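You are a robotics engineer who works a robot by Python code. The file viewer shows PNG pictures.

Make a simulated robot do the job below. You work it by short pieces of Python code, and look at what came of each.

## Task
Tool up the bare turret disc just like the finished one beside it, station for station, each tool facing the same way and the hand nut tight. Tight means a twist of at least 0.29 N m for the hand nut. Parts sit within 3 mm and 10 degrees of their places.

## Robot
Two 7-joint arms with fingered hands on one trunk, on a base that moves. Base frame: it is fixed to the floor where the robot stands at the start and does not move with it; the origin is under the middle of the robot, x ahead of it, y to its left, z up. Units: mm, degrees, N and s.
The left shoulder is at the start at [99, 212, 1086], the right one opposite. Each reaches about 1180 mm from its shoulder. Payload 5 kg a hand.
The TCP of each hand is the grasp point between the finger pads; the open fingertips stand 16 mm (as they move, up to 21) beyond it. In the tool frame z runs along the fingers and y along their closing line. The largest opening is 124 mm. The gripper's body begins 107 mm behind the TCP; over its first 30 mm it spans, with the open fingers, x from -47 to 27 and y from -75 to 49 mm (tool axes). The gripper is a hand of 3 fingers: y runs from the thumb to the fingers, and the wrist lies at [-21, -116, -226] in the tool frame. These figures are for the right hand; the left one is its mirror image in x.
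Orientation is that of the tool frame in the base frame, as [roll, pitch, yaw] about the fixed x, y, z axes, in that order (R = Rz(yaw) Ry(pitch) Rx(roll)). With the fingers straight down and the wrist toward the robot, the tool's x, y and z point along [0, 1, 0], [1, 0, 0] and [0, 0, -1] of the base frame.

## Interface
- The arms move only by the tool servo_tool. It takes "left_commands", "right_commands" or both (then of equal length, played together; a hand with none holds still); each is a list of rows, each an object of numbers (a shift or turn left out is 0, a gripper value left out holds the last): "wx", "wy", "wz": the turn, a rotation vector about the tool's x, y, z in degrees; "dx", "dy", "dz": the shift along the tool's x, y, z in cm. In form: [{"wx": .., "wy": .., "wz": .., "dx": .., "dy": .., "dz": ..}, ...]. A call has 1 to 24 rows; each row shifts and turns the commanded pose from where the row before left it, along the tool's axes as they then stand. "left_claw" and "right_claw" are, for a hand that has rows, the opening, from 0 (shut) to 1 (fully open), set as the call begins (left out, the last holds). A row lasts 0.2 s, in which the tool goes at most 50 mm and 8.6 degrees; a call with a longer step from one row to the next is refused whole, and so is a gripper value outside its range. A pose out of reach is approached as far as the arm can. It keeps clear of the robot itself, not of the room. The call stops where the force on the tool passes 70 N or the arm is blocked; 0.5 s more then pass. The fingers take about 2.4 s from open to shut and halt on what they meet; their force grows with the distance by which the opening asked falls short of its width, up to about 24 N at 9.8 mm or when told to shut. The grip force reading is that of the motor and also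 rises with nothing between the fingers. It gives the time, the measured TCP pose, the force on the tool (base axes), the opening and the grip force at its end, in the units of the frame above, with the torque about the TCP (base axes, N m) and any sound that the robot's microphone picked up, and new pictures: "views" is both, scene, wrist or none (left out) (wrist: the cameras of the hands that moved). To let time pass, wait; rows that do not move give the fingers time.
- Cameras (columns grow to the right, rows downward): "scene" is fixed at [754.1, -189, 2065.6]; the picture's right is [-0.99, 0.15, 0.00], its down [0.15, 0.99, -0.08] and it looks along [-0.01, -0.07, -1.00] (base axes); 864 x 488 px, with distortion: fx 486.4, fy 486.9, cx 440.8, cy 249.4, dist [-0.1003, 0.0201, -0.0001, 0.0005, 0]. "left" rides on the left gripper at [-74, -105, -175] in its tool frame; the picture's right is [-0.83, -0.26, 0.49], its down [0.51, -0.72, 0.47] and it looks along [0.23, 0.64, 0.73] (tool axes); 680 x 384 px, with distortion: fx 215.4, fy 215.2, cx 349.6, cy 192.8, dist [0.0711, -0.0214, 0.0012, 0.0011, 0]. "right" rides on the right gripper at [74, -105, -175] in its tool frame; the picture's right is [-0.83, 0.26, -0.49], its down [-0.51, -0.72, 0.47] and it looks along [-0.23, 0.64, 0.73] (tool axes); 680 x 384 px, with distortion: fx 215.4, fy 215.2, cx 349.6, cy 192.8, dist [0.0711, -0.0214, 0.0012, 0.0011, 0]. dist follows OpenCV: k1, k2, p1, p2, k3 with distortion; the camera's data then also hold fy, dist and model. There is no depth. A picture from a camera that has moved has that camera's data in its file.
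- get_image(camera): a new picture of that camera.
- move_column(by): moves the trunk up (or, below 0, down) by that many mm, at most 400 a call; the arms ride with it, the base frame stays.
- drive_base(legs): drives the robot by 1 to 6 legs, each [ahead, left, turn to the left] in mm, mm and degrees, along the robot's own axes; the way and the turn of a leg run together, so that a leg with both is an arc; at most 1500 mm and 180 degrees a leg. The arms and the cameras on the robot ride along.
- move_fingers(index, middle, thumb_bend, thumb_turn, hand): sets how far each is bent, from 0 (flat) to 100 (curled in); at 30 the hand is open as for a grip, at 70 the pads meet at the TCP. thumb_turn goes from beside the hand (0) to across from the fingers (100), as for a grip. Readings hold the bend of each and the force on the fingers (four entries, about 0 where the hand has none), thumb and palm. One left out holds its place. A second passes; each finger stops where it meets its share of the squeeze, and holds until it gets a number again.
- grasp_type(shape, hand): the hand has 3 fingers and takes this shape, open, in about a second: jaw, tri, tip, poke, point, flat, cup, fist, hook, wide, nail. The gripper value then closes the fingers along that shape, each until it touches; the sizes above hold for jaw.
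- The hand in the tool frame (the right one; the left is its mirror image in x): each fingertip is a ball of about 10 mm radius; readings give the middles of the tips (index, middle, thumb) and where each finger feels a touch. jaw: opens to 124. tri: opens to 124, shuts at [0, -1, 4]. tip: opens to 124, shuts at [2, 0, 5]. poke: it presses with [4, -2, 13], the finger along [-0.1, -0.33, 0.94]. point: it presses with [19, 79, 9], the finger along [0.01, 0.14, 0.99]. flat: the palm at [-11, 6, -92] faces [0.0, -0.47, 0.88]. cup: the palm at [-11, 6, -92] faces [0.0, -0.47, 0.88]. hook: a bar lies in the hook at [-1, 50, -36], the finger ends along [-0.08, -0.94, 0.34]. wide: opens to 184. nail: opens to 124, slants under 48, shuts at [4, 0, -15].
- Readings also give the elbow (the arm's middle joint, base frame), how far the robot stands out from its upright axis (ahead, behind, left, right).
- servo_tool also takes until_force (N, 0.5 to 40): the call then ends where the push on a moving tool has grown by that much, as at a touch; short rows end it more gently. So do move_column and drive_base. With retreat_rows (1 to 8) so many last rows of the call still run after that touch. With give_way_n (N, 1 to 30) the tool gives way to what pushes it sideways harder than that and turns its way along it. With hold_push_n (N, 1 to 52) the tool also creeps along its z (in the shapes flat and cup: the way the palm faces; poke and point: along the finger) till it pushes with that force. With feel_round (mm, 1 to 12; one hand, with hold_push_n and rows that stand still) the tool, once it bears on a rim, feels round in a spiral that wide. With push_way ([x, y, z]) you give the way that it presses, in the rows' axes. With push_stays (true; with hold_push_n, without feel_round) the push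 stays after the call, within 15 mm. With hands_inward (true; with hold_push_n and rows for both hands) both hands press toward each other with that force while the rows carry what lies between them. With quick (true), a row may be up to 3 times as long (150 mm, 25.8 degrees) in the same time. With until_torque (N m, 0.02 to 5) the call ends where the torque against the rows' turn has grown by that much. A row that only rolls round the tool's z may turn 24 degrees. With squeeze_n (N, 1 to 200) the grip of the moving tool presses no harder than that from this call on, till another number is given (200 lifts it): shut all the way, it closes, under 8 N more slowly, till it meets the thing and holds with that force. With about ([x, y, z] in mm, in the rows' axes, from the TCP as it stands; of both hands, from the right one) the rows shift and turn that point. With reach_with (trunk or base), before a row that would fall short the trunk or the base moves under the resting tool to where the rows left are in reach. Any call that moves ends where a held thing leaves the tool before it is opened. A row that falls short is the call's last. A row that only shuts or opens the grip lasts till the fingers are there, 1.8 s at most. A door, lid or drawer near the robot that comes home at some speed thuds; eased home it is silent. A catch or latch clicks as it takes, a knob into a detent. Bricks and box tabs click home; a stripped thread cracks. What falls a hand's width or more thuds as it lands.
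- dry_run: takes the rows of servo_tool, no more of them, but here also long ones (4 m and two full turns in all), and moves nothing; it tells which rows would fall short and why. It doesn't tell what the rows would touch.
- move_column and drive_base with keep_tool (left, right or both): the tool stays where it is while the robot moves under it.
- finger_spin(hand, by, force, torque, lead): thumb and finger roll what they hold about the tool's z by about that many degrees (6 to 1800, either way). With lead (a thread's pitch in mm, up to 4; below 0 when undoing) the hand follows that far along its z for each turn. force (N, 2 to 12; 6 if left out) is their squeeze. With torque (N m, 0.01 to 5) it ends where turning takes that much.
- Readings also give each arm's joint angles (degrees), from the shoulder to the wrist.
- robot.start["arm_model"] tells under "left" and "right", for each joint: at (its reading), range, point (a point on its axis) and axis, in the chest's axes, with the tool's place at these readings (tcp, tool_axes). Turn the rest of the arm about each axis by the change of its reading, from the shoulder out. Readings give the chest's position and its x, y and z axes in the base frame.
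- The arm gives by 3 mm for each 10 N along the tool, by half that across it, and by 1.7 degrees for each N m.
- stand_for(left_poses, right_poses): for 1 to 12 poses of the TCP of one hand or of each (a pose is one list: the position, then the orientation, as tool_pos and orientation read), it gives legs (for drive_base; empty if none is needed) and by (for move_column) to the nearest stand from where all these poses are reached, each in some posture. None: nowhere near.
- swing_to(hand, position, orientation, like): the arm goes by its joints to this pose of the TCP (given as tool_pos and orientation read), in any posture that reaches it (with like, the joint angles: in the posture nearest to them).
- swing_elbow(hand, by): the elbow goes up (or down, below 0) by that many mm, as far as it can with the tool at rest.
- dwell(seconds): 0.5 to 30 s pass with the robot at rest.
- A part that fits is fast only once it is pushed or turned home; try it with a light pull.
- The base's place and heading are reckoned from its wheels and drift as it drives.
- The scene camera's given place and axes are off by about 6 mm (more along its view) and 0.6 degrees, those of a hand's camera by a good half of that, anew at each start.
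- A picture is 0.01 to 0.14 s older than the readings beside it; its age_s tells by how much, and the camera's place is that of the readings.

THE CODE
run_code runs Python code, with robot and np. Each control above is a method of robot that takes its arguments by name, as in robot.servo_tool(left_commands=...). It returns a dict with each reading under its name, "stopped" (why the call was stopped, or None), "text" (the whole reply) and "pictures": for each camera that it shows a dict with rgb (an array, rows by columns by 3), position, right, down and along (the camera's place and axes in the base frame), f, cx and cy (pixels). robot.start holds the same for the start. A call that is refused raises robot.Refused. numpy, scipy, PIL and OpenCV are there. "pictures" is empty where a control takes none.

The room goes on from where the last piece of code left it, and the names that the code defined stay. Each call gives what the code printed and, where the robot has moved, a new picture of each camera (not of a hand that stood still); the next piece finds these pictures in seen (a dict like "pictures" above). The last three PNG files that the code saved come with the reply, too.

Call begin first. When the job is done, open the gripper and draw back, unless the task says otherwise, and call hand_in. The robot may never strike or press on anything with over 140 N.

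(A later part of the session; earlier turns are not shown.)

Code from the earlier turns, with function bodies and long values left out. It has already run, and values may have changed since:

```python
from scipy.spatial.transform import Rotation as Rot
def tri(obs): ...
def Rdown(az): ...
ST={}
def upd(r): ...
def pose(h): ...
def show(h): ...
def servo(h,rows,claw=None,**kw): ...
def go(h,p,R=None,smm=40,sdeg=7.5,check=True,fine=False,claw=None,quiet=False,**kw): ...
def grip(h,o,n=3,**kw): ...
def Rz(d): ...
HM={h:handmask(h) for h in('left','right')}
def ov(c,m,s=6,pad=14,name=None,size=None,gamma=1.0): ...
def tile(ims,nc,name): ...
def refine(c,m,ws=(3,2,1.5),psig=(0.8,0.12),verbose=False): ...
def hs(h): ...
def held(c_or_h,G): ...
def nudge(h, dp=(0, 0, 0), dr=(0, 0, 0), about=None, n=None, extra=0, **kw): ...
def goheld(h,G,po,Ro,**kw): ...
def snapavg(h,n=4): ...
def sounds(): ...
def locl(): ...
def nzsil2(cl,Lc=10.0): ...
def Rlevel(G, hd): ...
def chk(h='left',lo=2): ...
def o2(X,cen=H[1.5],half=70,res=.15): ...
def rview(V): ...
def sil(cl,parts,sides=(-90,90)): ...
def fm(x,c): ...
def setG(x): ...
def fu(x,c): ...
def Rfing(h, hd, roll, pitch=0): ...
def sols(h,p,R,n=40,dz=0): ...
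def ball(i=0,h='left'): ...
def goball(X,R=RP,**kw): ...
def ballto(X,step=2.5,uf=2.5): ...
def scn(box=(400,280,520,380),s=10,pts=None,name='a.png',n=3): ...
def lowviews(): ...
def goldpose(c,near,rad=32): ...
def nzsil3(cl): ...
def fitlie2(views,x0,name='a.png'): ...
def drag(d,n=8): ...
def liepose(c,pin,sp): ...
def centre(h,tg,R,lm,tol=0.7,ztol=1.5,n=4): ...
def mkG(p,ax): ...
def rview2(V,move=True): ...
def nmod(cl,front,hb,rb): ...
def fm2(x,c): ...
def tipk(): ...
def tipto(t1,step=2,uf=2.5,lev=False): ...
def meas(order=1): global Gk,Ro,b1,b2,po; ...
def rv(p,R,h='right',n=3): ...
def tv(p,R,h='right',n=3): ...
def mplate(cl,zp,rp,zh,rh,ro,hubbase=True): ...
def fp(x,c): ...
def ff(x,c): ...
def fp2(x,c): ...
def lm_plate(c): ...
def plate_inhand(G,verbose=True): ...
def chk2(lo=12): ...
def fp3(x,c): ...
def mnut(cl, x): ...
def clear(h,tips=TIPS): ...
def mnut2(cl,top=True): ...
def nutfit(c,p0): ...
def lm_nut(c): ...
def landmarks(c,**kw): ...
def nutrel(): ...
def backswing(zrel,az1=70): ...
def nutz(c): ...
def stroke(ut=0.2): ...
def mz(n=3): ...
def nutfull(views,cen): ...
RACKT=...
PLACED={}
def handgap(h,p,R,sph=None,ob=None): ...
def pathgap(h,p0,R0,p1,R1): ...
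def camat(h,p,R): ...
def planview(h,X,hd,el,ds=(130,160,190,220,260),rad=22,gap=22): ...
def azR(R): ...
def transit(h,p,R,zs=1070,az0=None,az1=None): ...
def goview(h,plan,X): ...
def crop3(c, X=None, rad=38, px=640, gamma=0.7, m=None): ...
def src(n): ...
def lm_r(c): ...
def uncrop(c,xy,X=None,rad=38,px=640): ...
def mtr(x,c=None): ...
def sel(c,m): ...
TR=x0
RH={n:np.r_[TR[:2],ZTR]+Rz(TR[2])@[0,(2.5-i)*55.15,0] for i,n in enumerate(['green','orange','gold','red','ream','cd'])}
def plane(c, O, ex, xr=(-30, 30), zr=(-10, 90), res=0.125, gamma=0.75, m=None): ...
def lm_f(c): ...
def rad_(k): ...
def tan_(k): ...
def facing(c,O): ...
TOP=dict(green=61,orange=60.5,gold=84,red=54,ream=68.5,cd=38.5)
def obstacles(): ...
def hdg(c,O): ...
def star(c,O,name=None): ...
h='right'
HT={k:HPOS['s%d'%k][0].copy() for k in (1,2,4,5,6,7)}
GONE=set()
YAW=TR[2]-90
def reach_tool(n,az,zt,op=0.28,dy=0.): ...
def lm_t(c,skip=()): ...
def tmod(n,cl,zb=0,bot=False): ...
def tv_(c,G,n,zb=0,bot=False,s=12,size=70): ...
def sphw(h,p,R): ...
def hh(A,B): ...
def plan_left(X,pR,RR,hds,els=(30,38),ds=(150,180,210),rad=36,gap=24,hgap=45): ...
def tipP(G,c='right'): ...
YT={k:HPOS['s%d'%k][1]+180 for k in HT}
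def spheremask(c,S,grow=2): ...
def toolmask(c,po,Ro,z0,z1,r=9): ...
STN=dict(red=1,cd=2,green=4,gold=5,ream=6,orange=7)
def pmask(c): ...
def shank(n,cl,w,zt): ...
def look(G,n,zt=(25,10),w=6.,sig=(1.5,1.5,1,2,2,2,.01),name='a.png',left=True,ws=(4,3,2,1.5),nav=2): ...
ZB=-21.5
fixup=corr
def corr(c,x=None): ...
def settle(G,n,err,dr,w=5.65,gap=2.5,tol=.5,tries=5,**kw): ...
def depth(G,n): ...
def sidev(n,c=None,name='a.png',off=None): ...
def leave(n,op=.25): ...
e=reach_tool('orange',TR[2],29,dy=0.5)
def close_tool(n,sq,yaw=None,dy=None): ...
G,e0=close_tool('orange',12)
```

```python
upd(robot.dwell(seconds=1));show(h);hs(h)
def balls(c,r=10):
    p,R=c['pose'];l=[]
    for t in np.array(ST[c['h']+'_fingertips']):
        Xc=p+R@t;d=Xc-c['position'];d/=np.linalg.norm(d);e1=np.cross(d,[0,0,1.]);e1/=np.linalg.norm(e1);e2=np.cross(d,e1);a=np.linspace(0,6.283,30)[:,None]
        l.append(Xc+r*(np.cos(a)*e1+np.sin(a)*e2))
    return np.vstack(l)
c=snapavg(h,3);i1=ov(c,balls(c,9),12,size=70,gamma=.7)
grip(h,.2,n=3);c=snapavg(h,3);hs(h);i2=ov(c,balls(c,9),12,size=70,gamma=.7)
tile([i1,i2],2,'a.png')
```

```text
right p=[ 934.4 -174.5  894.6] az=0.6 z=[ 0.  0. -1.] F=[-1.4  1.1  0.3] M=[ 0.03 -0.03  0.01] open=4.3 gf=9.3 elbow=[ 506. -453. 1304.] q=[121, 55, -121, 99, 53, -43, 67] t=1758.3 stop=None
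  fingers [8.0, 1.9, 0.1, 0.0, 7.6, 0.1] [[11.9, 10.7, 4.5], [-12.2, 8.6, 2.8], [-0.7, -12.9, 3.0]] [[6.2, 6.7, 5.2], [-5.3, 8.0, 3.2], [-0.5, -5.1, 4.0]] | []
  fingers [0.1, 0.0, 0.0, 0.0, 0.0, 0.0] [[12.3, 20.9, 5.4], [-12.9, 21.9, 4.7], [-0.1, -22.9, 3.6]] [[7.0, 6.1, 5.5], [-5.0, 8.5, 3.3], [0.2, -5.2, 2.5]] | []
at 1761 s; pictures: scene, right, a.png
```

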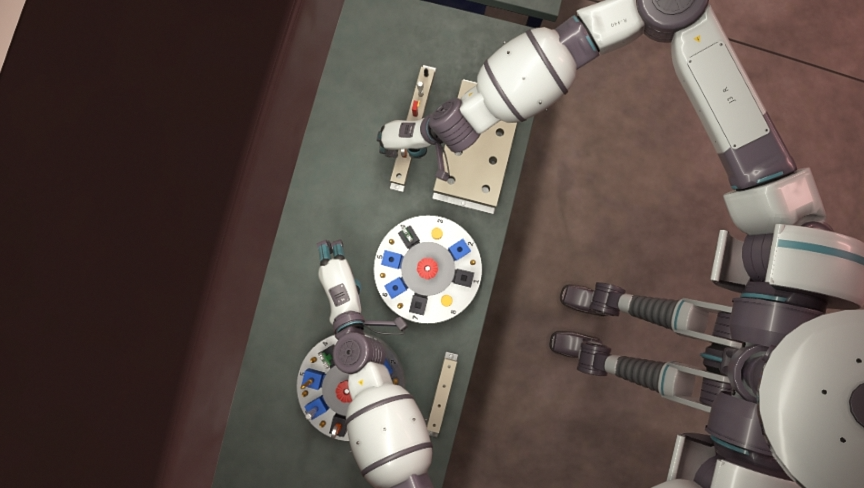

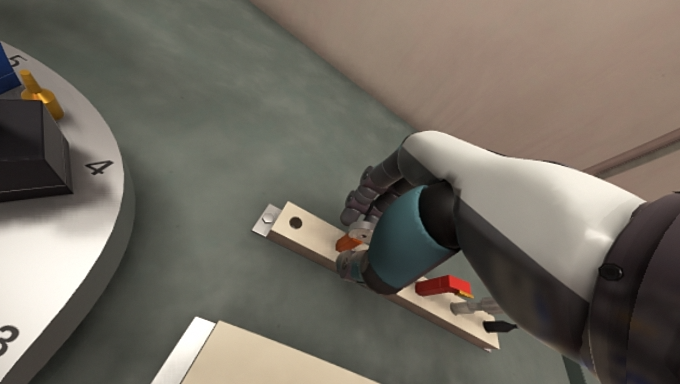

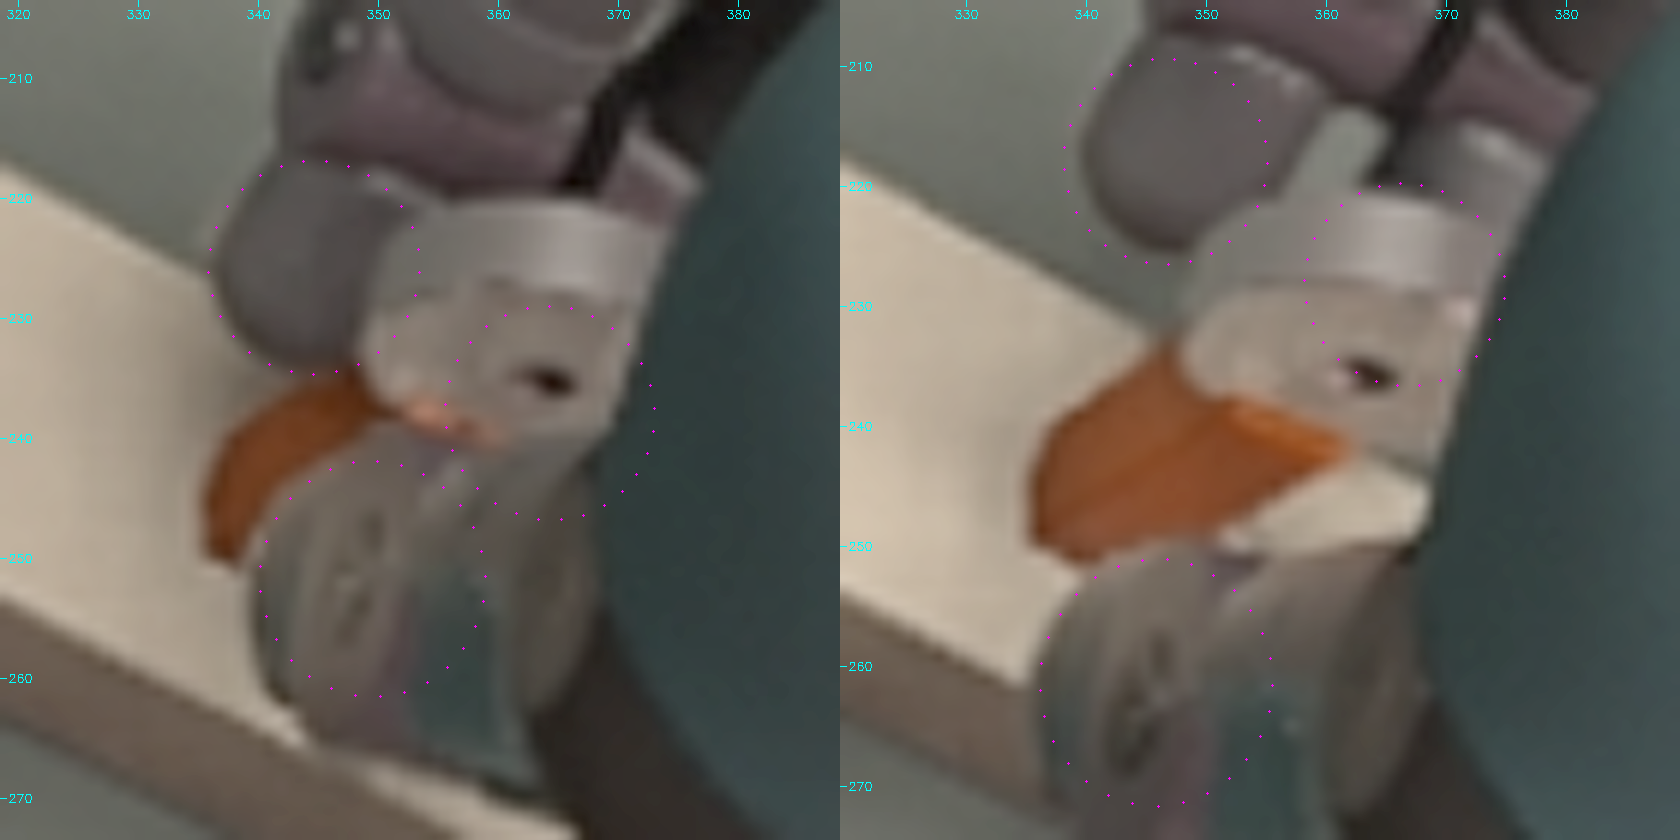

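```python
grip(h,.26,n=2)
nudge(h,(-1.2,0.6,22.5),n=6,until_force=3)
e=centre(h,RH['orange']+[-1.0,0.9,51.5],Rdown(TR[2]),lm_t,tol=.6,ztol=.8,n=5)
G,e0=close_tool('orange',15)
r=nudge(h,(0,0,9),n=4,until_force=8);show(h);hs(h)
c1=snapavg(h,3);tile([tv_(e0,G,'orange'),tv_(c1,G,'orange',-9)],2,'a.png')
```

```text
err [ 0.76 -0.33  0.49] (91, 0.07)
  err [ 0.89 -0.09 -0.87] (93, 0.12)
  err [-0.35  0.57  0.29] (91, 0.12)
  err [-0.22 -0.55  0.49] (93, 0.1)
right p=[ 934.  -174.1  916.5] az=0.6 z=[ 0.01  0.   -1.  ] F=[ 1.  -0.8  0.2] M=[-0.03 -0.01 -0.02] open=5.7 gf=14.7 elbow=[ 498. -454. 1312.] q=[123, 55, -120, 100, 55, -44, 65] t=1769.7 stop=None
  fingers [7.6, 6.1, 0.0, 0.0, 12.9, 0.0] [[12.6, 9.5, 5.3], [-12.8, 11.7, 3.5], [1.1, -12.0, 2.9]] [[12.5, 2.4, 5.2], [-12.8, 4.4, 2.7], [1.0, -4.1, 2.5]] | []
refine d [0.98 0.91 0.52 0.11 0.02 0.03] sd [0.13 0.15 0.25 0.08 0.1  0.04] (87, 0.09)
G [-1.4   0.39 50.84]
right p=[ 934.6 -175.4  925.8] az=0.6 z=[ 0.01  0.   -1.  ] F=[ 1.4 -0.8 -1.7] M=[-0.03 -0.07  0.01] open=5.7 gf=15.2 elbow=[ 496. -454. 1318.] q=[124, 56, -121, 100, 56, -44, 65] t=1771.4 stop=None
  fingers [7.5, 6.0, 0.1, 0.0, 12.8, 0.0] [[12.6, 9.5, 5.3], [-12.8, 11.7, 3.5], [1.1, -12.0, 2.9]] [[13.5, 2.4, 6.1], [-13.3, 4.0, 4.1], [0.3, -4.9, 2.5]] | []
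at 1772 s; pictures: scene, right, a.png
```

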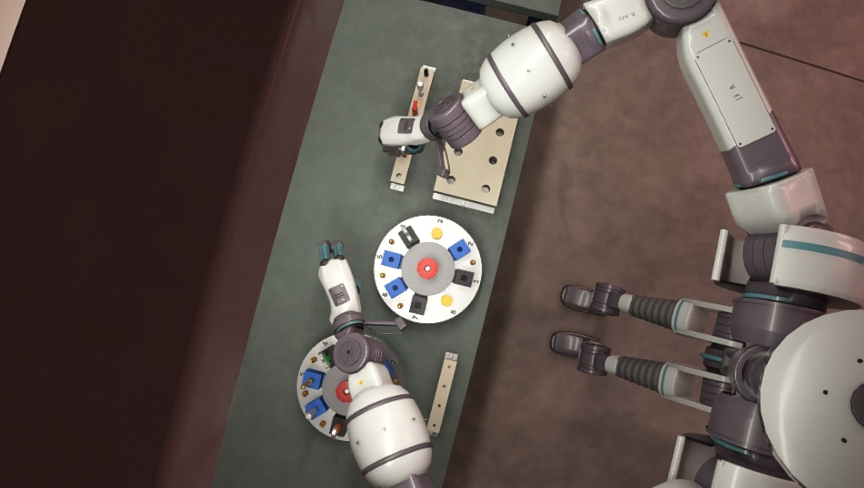

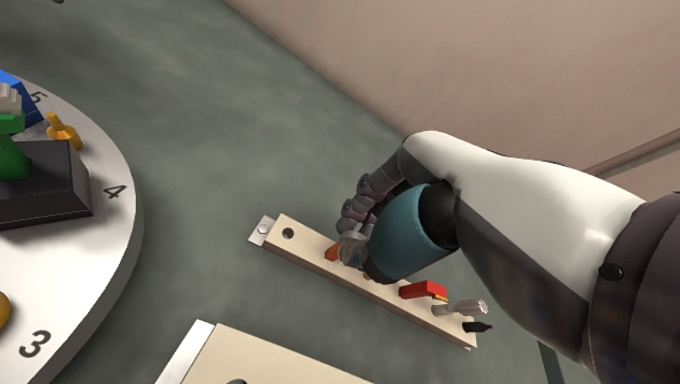

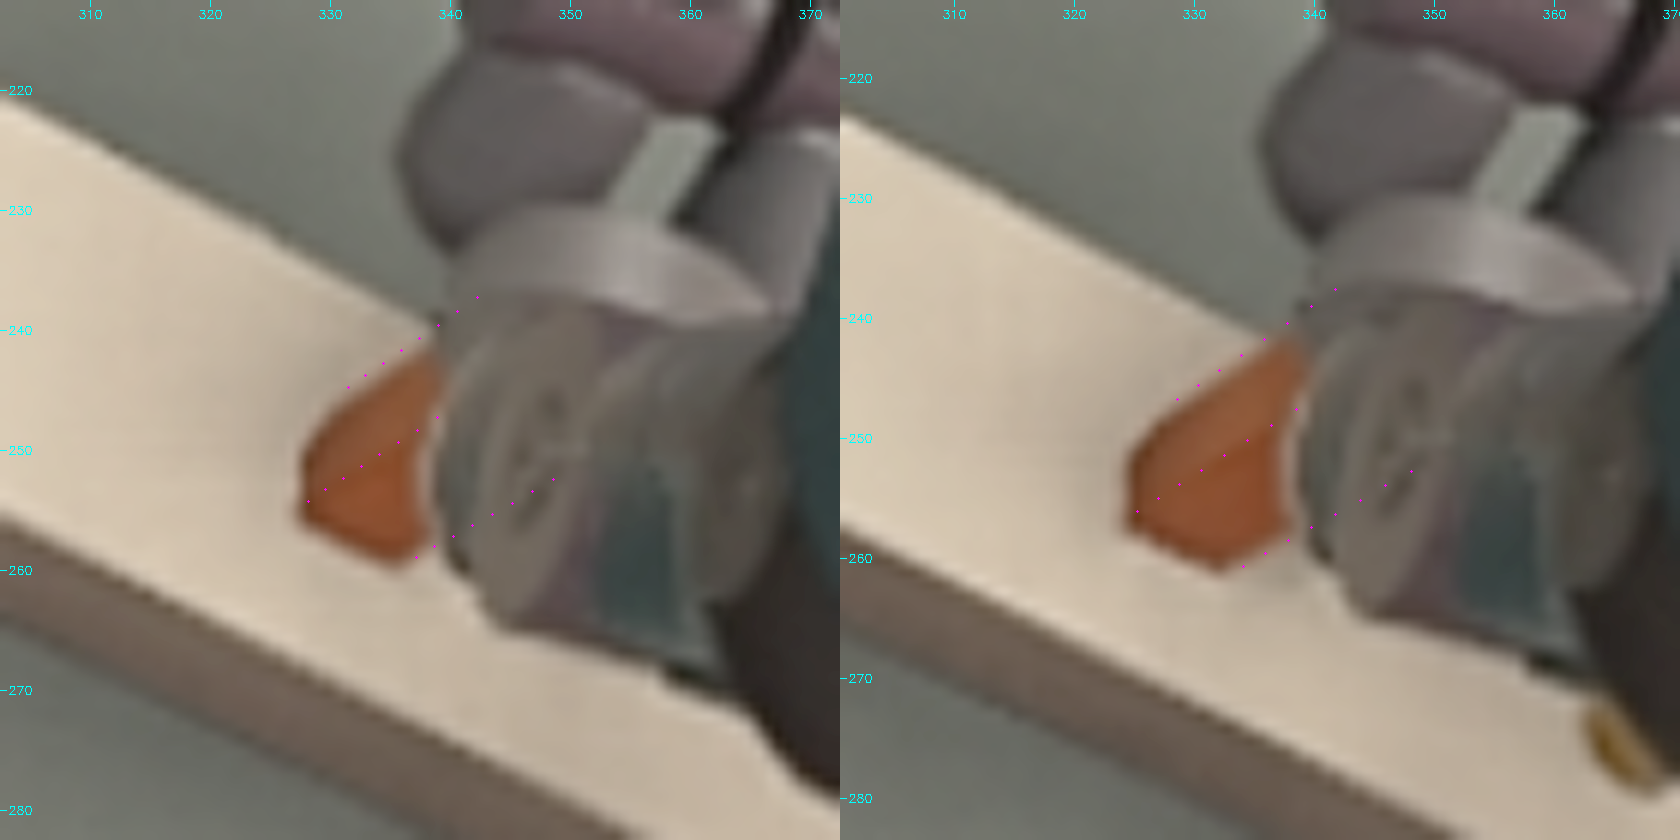

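```python
X=HT[7]+[0,0,16];pl=plan_left(X,HT[7]+[0,0,78],Rdown(1),(35,50,65),els=(30,38,45),ds=(150,180,210,240))
print([(o[1:4],o[4].round(0),o[5:]) for o in pl[:6]])
```

```text
[((-80, -20, 0), array([973., 184., 952.]), (46, 210, 65, 38)), ((-80, 0, 0), array([989., 200., 925.]), (28, 210, 50, 45)), ((-80, -10, 0), array([969., 208., 926.]), (25, 210, 65, 38)), ((-90, 0, 0), array([972., 186., 925.]), (28, 210, 50, 45)), ((-90, -10, 0), array([983., 170., 926.]), (25, 210, 50, 38)), ((-100, 0, 0), array([979., 146., 925.]), (26, 210, 35, 45))]
at 1772 s; pictures: none, as the robot has not moved
```

```python
cl=goview('left',pl,X);show('left');hs('right')
c2=snapavg(h,3);print('change in grip picture',np.abs(c2['rgb'][228:262,324:366].astype(float)-c1['rgb'][228:262,324:366]).mean())
def carry(G,n,Rtar,zc=None):
    h='right';st=STN[n]
    r=nudge(h,(0,0,22),n=7,until_force=8)
    if r['stopped']:show(h);raise RuntimeError('stuck in rack')
    hs(h);RACKT.pop(n);GONE.add(n)
    zc=zc or max([965]+[v[3]+12 for v in PLACED.values()])-ZB
    po,Ro=held(h,G);goheld(h,G,np.r_[po[:2],zc],Ro,smm=15,quiet=True);hs(h)
    R=Rtar@G[1].T;p=np.r_[HT[st][:2],zc]-R@G[0];p0,R0=pose(h);L=sphw('left',*pose('left'))
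    rv_=Rot.from_matrix(R@R0.T).as_rotvec()
    g=min(hh(sphw(h,p0+(p-p0)*t,Rot.from_rotvec(rv_*t).as_matrix()@R0),L) for t in np.linspace(0,1,15));print('gap to left hand',g,'room',pathgap(h,p0,R0,p,R));assert g>25
    go(h,p,R,smm=20,sdeg=6,quiet=True)
    goheld(h,G,HT[st]+[0,0,-ZB+10],Rtar,smm=10,until_force=4);hs(h)
Rtar=Rz(YT[7]+180)
carry(G,'orange',Rtar)
G,err,dr,vs=look(G,'orange',w=5.65,sig=(2,2,1,2,2,4,.01),ws=(5,4,3,2,1.5))
```

```text
clear: forearm 120.0 hand 97.0 cam 120.0
left p=[972.  183.8 951.5] az=-80.0 z=[ 0.06 -0.33 -0.94] F=[-0.2  0.2  0.2] M=[0.01 0.01 0.02] open=29.6 gf=0.0 elbow=[ 614.  557. 1330.] q=[122, 29, -129, 71, 3, 40, 83] t=1774.0 stop=None
  fingers [7.5, 6.0, 0.0, 0.1, 12.8, 0.0] [[12.6, 9.5, 5.3], [-12.8, 11.7, 3.5], [1.1, -12.0, 2.9]] [[13.3, 3.6, 5.5], [-13.0, 4.2, 3.8], [1.4, -5.0, 2.0]] | []
change in grip picture 2.349673202614379
  fingers [7.8, 4.7, 0.1, 0.1, 12.8, 0.0] [[12.3, 9.9, 4.9], [-12.1, 10.1, 3.6], [1.3, -12.8, 2.5]] [[11.9, 3.2, 3.6], [-12.1, 3.5, 4.0], [2.1, -5.1, 3.3]] | []
  fingers [7.4, 5.4, 0.1, 0.1, 13.2, 0.0] [[12.3, 9.9, 4.9], [-12.1, 10.1, 3.6], [0.3, -12.3, 3.2]] [[11.5, 3.0, 3.9], [-11.5, 2.2, 4.2], [1.0, -4.8, 3.1]] | []
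gap to left hand 60.93121410179678 room 66.3963515483925
right p=[ 799.5  176.2 1011.5] az=1.2 z=[-0. -0. -1.] F=[-0.8  0.3 -0.4] M=[ 0.02  0.01 -0.01] open=3.6 gf=15.0 elbow=[ 629. -262. 1390.] q=[126, 27, -113, 116, 55, -72, 100] t=1785.8 stop=None
  fingers [7.0, 4.5, 0.0, 0.0, 12.1, 0.0] [[12.1, 9.7, 5.1], [-12.1, 10.1, 3.6], [0.9, -13.0, 3.1]] [[13.2, 2.7, 4.3], [-11.9, 3.4, 4.4], [2.7, -5.3, 3.3]] | []
fit [-1.46 -1.82 -0.52  0.68  2.19  1.73  0.  ] sd [0.3  0.39 0.38 0.93 0.73 1.21 0.01] n 53 med|r| 0.39
  q [(138, 0.18), (229, 0.19)] hole-tip [ 3.98  3.99 -2.65] rot [-0.53 -2.46 -1.66] G [-3.45 -0.29 51.38]
at 1787 s; pictures: scene, right, left, a.png
```

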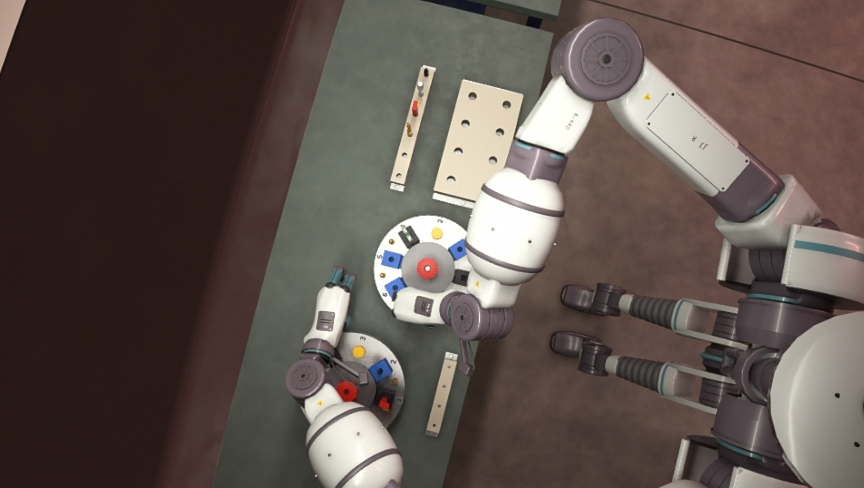

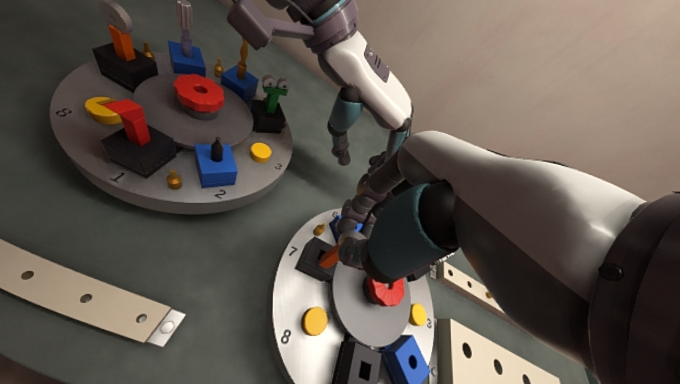

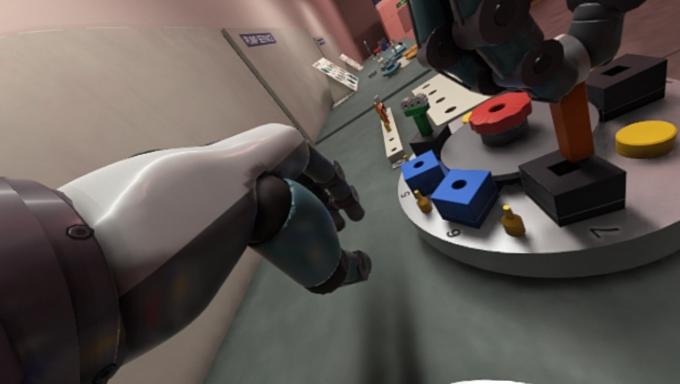

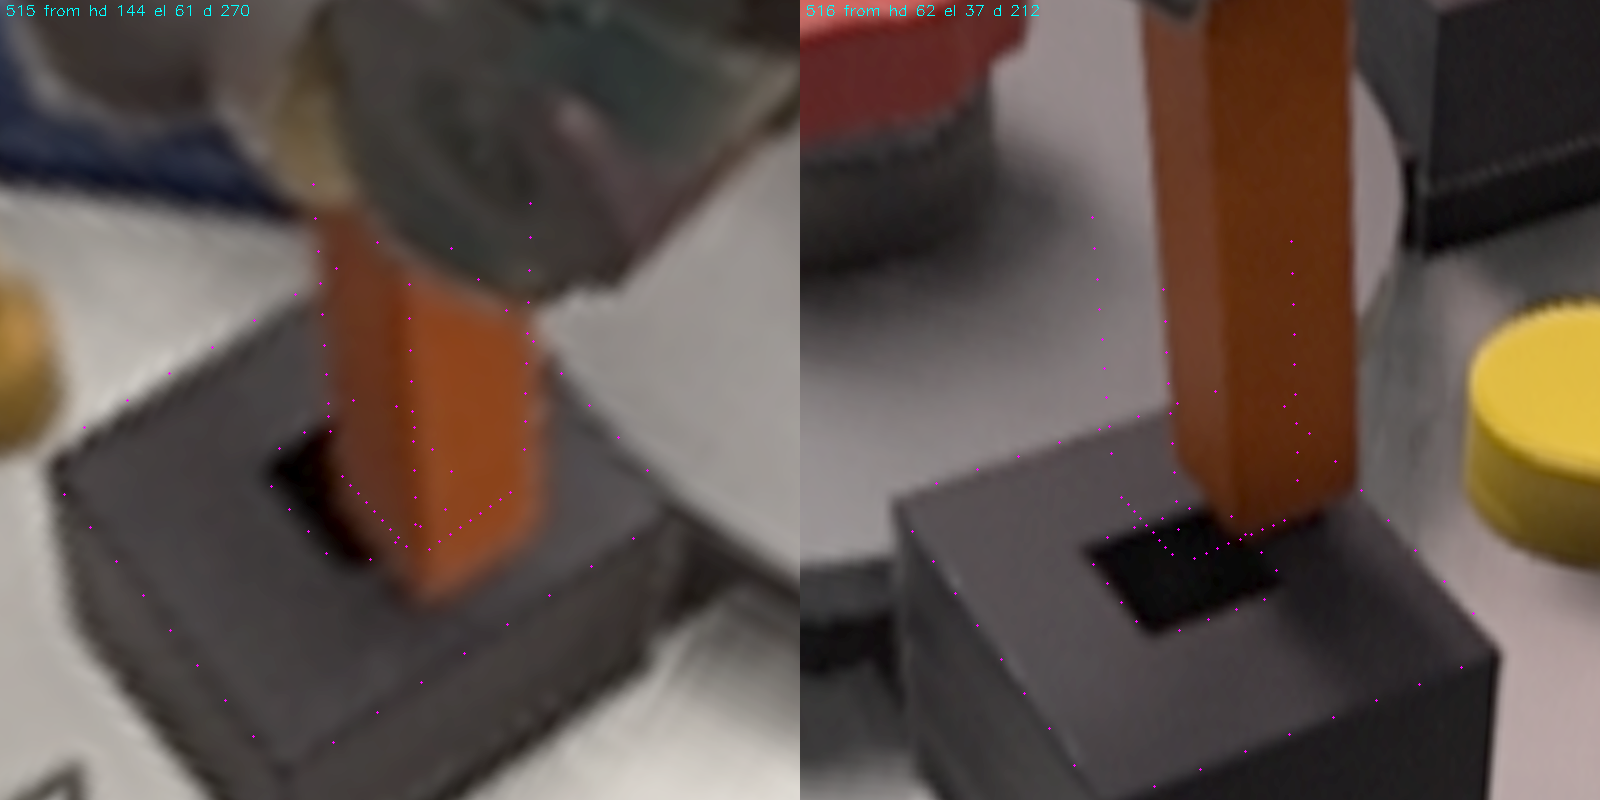

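```python
print(ST['text'][-600:])
a,b=vs
Xc=tri([(a,uncrop(a,(425,608),X=tipP(G,a)+[0,0,12],rad=32,px=800))]*1+[(b,uncrop(b,(1357-800,487),X=tipP(G,a)+[0,0,12],rad=32,px=800))]);print(Xc)
nudge(h,(0,0,6),extra=1);show(h);hs(h)
dR=Rot.from_rotvec(np.radians([0,3.0,0])).as_matrix();po,Ro=held(h,G);p,R=pose(h);piv=p+R@[0,0,4]
Gt=(R.T@(piv+dR@(po-piv)-p),R.T@dR@Ro)
G1,err,dr,vs=look(Gt,'orange',w=5.65,sig=(3,3,1.5,3,3,5,.01),ws=(7,5,4,3,2,1.5))
```

```text
ri
right_bend: [70.0, 70.0, 68.0, 100.0]
right_finger forces: [7.1, 4.6, 0.0, 0.0, 12.1, 0.0]
right_fingertips: [[12.1, 9.7, 5.1], [-12.1, 10.1, 3.6], [0.9, -13.0, 3.1]]
right_touch: [[13.0, 3.7, 4.2], [-12.0, 2.9, 3.8], [1.8, -4.8, 2.7]]
right_joint angles: [126.2, 26.5, -113.1, 116.2, 55.3, -71.6, 99.8]
right_elbow: [480.5, -483.3, 1390.2]
trunk travel left (down, up): [-483.0, 81.0]
robot x, y, heading: [168.2, 66.9, -21.4]
stands out: [895.0, 260.0, 512.0, 481.0]
chest position: [205.4, 51.5, 1300.5]
chest axes: [[0.8631, -0.3389, -0.3743], [0.3655, 0.9308, 0.0], [0.3484, -0.1368, 0.9273]]
(array([786.03, 178.63, 939.56]), [array([ 0.5, -0.1]), array([1.2, 0.4])])
right p=[ 799.6  174.9 1018.4] az=1.2 z=[-0.  0. -1.] F=[ 0.3  0.1 -1.1] M=[0.01 0.01 0.  ] open=4.5 gf=15.2 elbow=[ 631. -263. 1387.] q=[129, 27, -112, 117, 57, -72, 99] t=1787.7 stop=None
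  fingers [7.6, 5.1, 0.1, 0.1, 12.9, 0.1] [[13.2, 9.4, 3.9], [-12.1, 10.1, 3.6], [0.9, -13.0, 3.1]] [[11.9, 2.9, 3.4], [-13.2, 3.0, 3.8], [1.9, -5.2, 3.4]] | []
fit [-0.85  2.89  2.13 -0.2  -1.82 -2.47  0.  ] sd [0.13 0.23 0.2  0.68 0.4  0.7  0.01] n 85 med|r| 0.16
  q [(148, 0.15), (249, 0.19)] hole-tip [  8.34   1.61 -12.44] rot [-0.53 -3.68  0.84] G [-0.48 -4.25 49.13]
at 1789 s; pictures: scene, right, a.png
```

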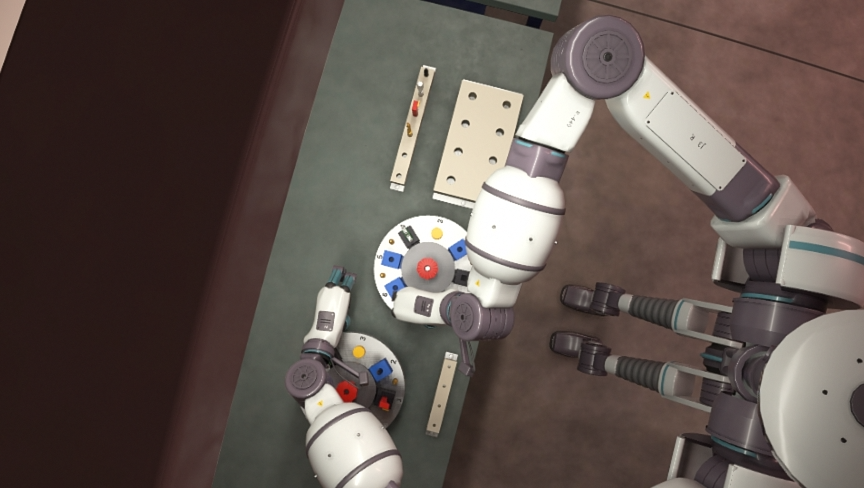

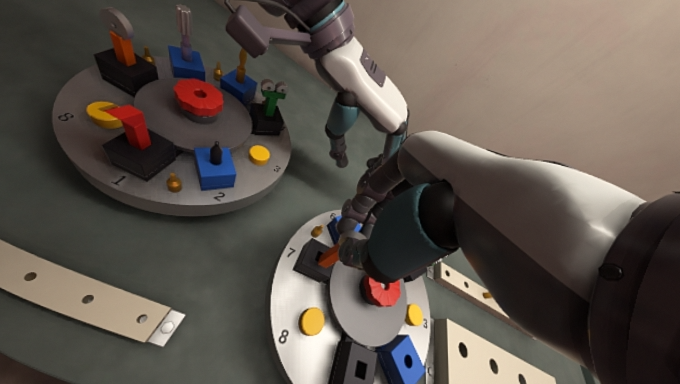

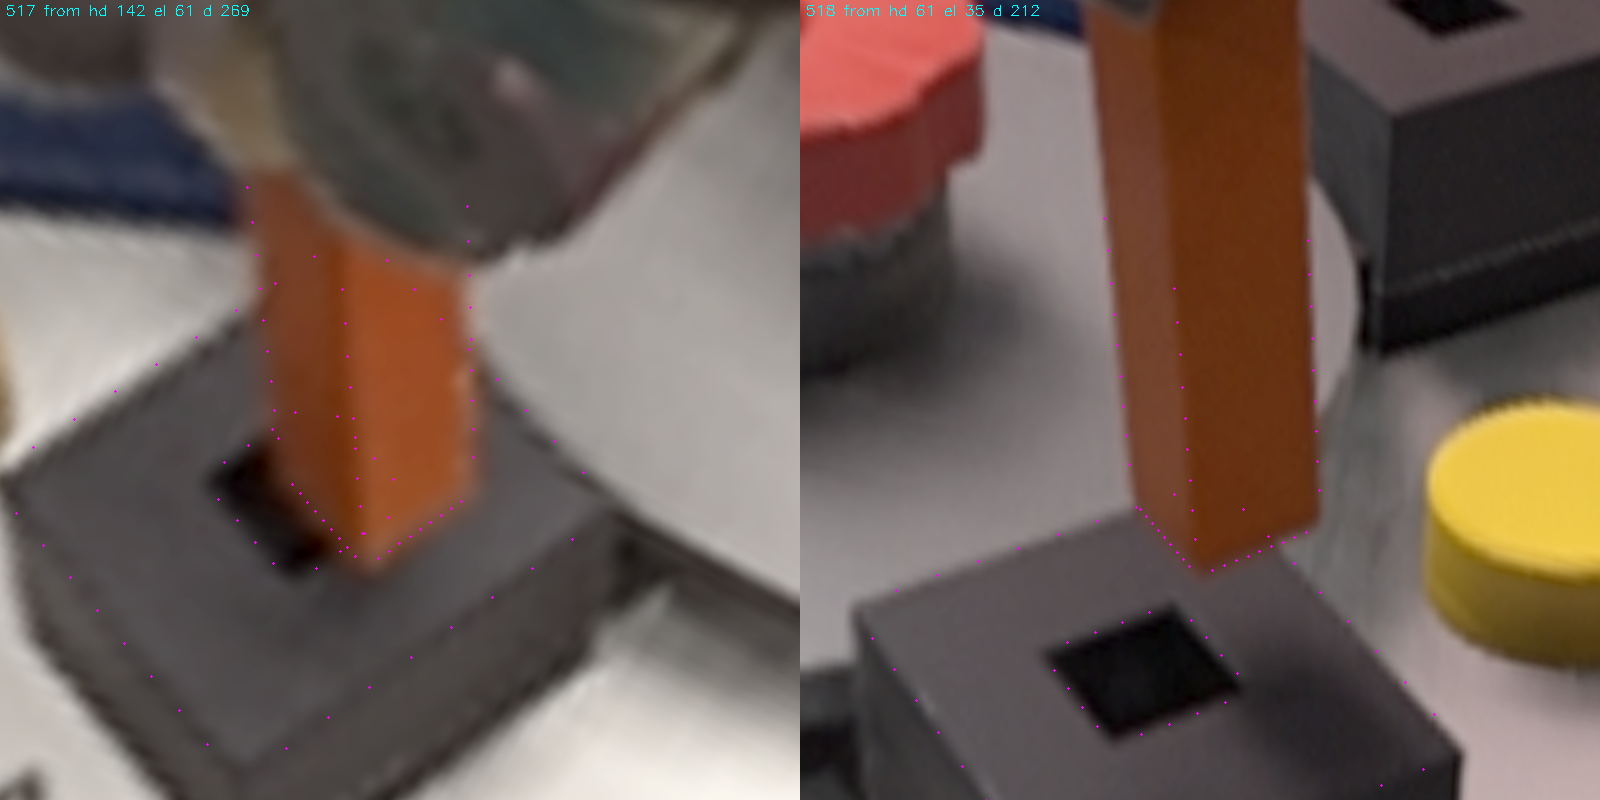

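```python
G=G1;fixup(G,err,dr,7,g=1,gr=1)
G,err,dr,vs=look(G,'orange',w=5.65,sig=(1,1,.7,1.5,1.5,1.5,.01),ws=(4,3,2,1.5))
G,err,dr=settle(G,'orange',err,dr);hs(h);show(h)
```

```text
fit [ 0.16 -0.05 -0.26 -0.19 -0.1  -0.07  0.  ] sd [0.12 0.21 0.21 0.6  0.4  0.64 0.01] n 85 med|r| 0.15
  q [(128, 0.17), (223, 0.19)] hole-tip [ 0.82 -0.4  -6.36] rot [ 0.13 -0.13  0.31] G [-0.46 -4.15 49.4 ]
fit [ 0.01 -0.09 -0.01 -0.02  0.25 -0.02  0.  ] sd [0.12 0.17 0.19 0.48 0.37 0.51 0.01] n 79 med|r| 0.16
  q [(120, 0.17), (206, 0.19)] hole-tip [-1.33  0.35 -2.57] rot [ 0.2  -0.36  0.33] G [-0.54 -4.05 49.41]
fit [-0.01  0.07  0.03 -0.11 -0.14  0.    0.  ] sd [0.11 0.17 0.18 0.47 0.35 0.5  0.01] n 86 med|r| 0.12
  q [(122, 0.15), (208, 0.19)] hole-tip [-0.49  0.51 -2.31] rot [ 0.28 -0.27  0.3 ] G [-0.43 -4.1  49.38]
fit [ 0.09  0.01 -0.08 -0.03 -0.18  0.01  0.  ] sd [0.11 0.17 0.18 0.47 0.35 0.5  0.01] n 86 med|r| 0.14
  q [(123, 0.18), (207, 0.19)] hole-tip [ 0.46 -0.42 -3.14] rot [ 0.31 -0.1   0.37] G [-0.41 -4.08 49.46]
fit [-1.12 -0.6   0.35  0.13  0.69 -0.23  0.  ] sd [0.11 0.16 0.18 0.44 0.34 0.51 0.01] n 86 med|r| 0.13
  q [(124, 0.19), (206, 0.19)] hole-tip [ 1.57  0.26 -3.41] rot [ 0.18 -0.8   0.61] G [-1.04 -4.94 49.07]
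fit [-0.09 -0.18 -0.23 -0.11  0.42 -0.31  0.  ] sd [0.11 0.17 0.18 0.45 0.34 0.52 0.01] n 86 med|r| 0.14
  q [(111, 0.15), (207, 0.19)] hole-tip [ 0.36  0.21 -1.79] rot [ 0.09 -0.19  0.26] G [-1.18 -4.89 49.31]
  fingers [7.9, 5.2, 0.0, 0.0, 13.9, 0.0] [[12.2, 9.3, 4.1], [-12.6, 9.3, 3.5], [0.1, -11.7, 3.7]] [[11.6, 2.7, 4.2], [-13.3, 3.6, 3.3], [1.0, -4.0, 2.7]] | []
right p=[ 802.6  179.4 1009. ] az=2.1 z=[ 0.07 -0.   -1.  ] F=[ 0.2 -0.  -1.3] M=[-0.02 -0.01  0.02] open=5.2 gf=14.6 elbow=[ 631. -260. 1376.] q=[127, 27, -113, 118, 50, -73, 102] t=1799.1 stop=None
at 1799 s; pictures: scene, right, a.png
```

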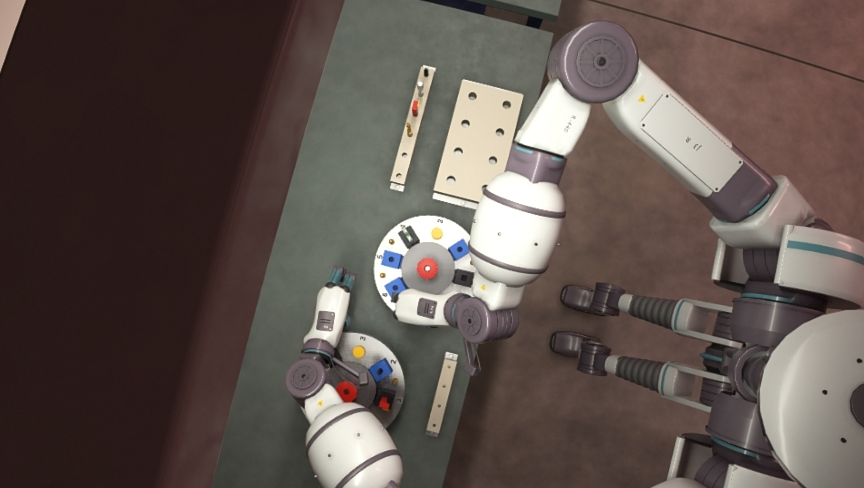

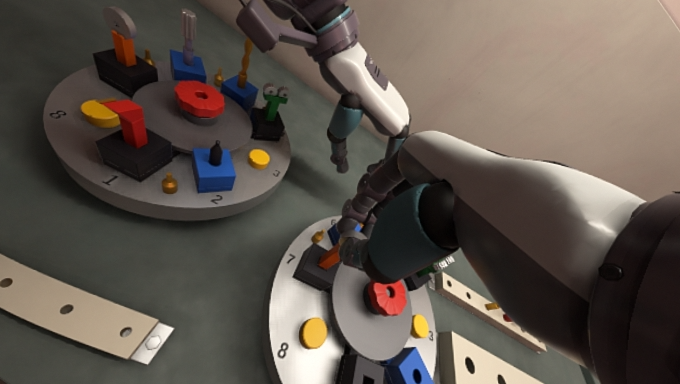

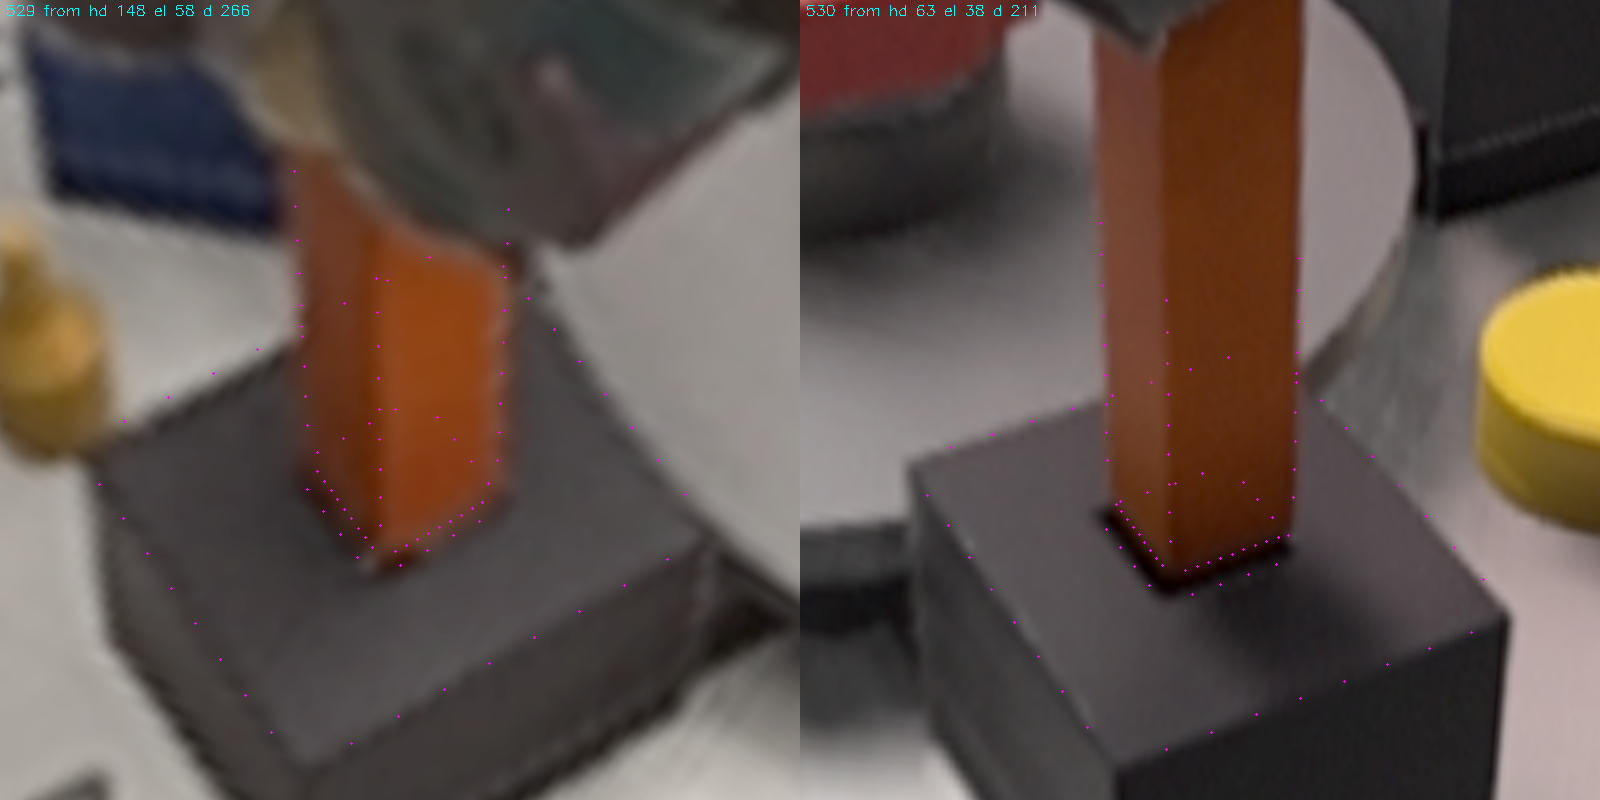

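```python
r=nudge(h,(0.2,0.1,-11),n=11,until_force=4);show(h);print('depth',depth(G,'orange'));hs(h)
if not r['stopped']:
    r=nudge(h,(0,0,-18),n=15,until_force=5);show(h);print('depth',depth(G,'orange'));hs(h)
e=sidev('orange');tile([crop3(e,HT[7]+[0,0,25],rad=45,px=800)],1,'a.png')
```

```text
right p=[803.5 176.1 998. ] az=2.1 z=[ 0.07 -0.   -1.  ] F=[ 0.2 -0.3 -1.3] M=[-0.04  0.01  0.02] open=5.2 gf=14.8 elbow=[ 633. -258. 1373.] q=[126, 26, -114, 118, 49, -73, 102] t=1801.6 stop=None
depth 7.508050998177282
  fingers [7.7, 5.3, 0.1, 0.0, 13.9, 0.0] [[12.2, 9.3, 4.1], [-12.6, 9.3, 3.5], [0.1, -11.7, 3.7]] [[11.8, 3.1, 4.3], [-13.3, 3.5, 4.2], [0.9, -5.4, 3.4]] | []
right p=[802.8 178.9 981.6] az=2.1 z=[ 0.07 -0.   -1.  ] F=[-0.2 -0.6  1.3] M=[-0.01 -0.    0.01] open=5.1 gf=15.2 elbow=[ 635. -256. 1361.] q=[124, 26, -114, 118, 47, -73, 103] t=1805.3 stop=stopped in row 15 (right hand): the force on the tool changed by as much as was asked; the commanded pose now lies on the row's line, as far along as the tool got
depth 23.90805099817726
  fingers [7.5, 5.8, 0.0, 0.1, 13.7, 0.0] [[11.9, 10.6, 4.9], [-12.6, 9.3, 3.5], [0.1, -11.7, 3.7]] [[11.5, 2.8, 3.6], [-13.0, 3.2, 2.4], [1.6, -4.8, 2.9]] | ["stopped in row 15 (right hand): the force on the tool changed by as much as was asked; the commanded pose now lies on the row's line, as far along as the tool got"]
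(167, 0.21)
at 1806 s; pictures: scene, right, a.png
```

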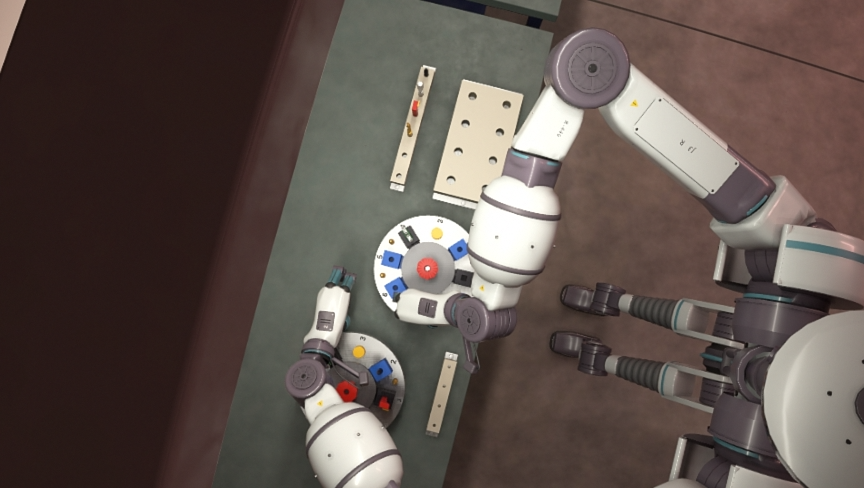

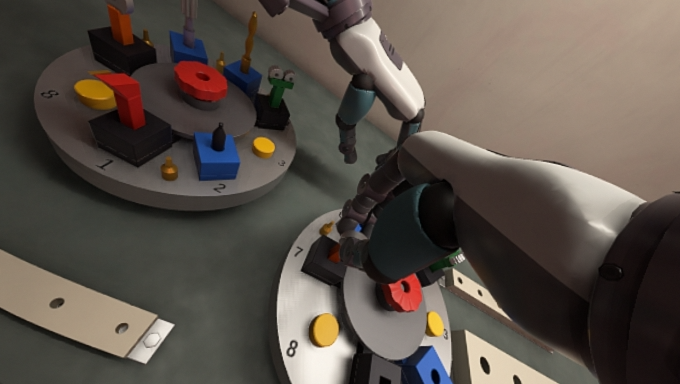

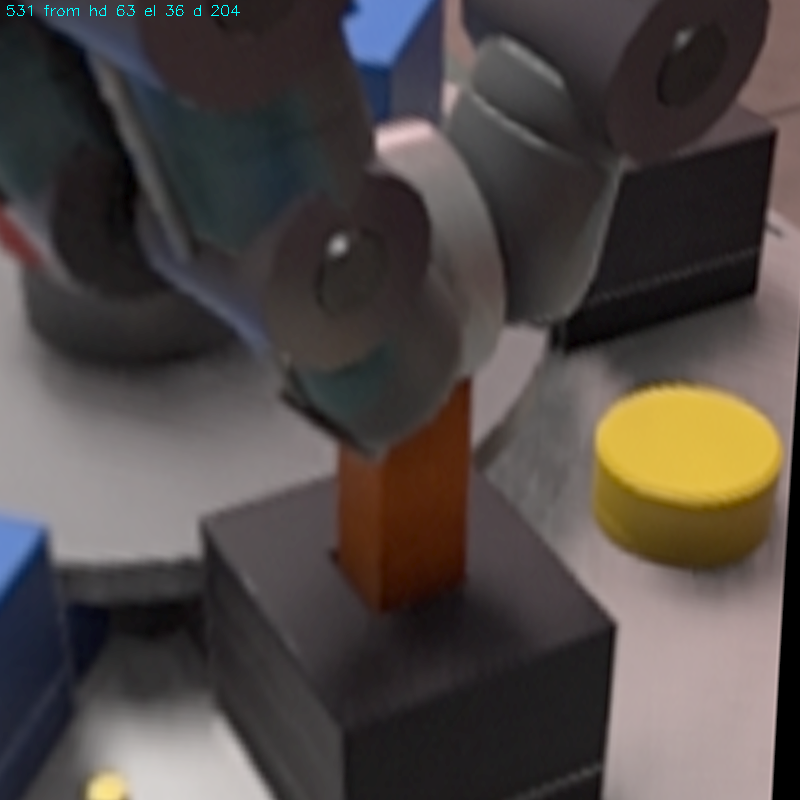

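```python
r=servo(h,[{}]*4,hold_push_n=7);show(h);print('depth',depth(G,'orange'),sounds())
leave('orange')
e=sidev('orange');tile([plane(e,HT[7]+Rz(YT[7])@[0,-4,0],Rz(YT[7])@[1,0,0],res=.1,zr=(-10,70)),crop3(e,HT[7]+[0,0,25],rad=45,px=800)],2,'a.png')
```

```text
right p=[803.  179.9 982.3] az=2.1 z=[ 0.07 -0.   -1.  ] F=[ 1.2 -1.6  6.1] M=[-0.03 -0.03  0.01] open=5.1 gf=15.3 elbow=[ 640. -257. 1361.] q=[124, 26, -114, 117, 47, -73, 103] t=1806.8 stop=None
depth 23.210376542968447 []
[]
(254, 0.19)
at 1813 s; pictures: scene, right, a.png
```

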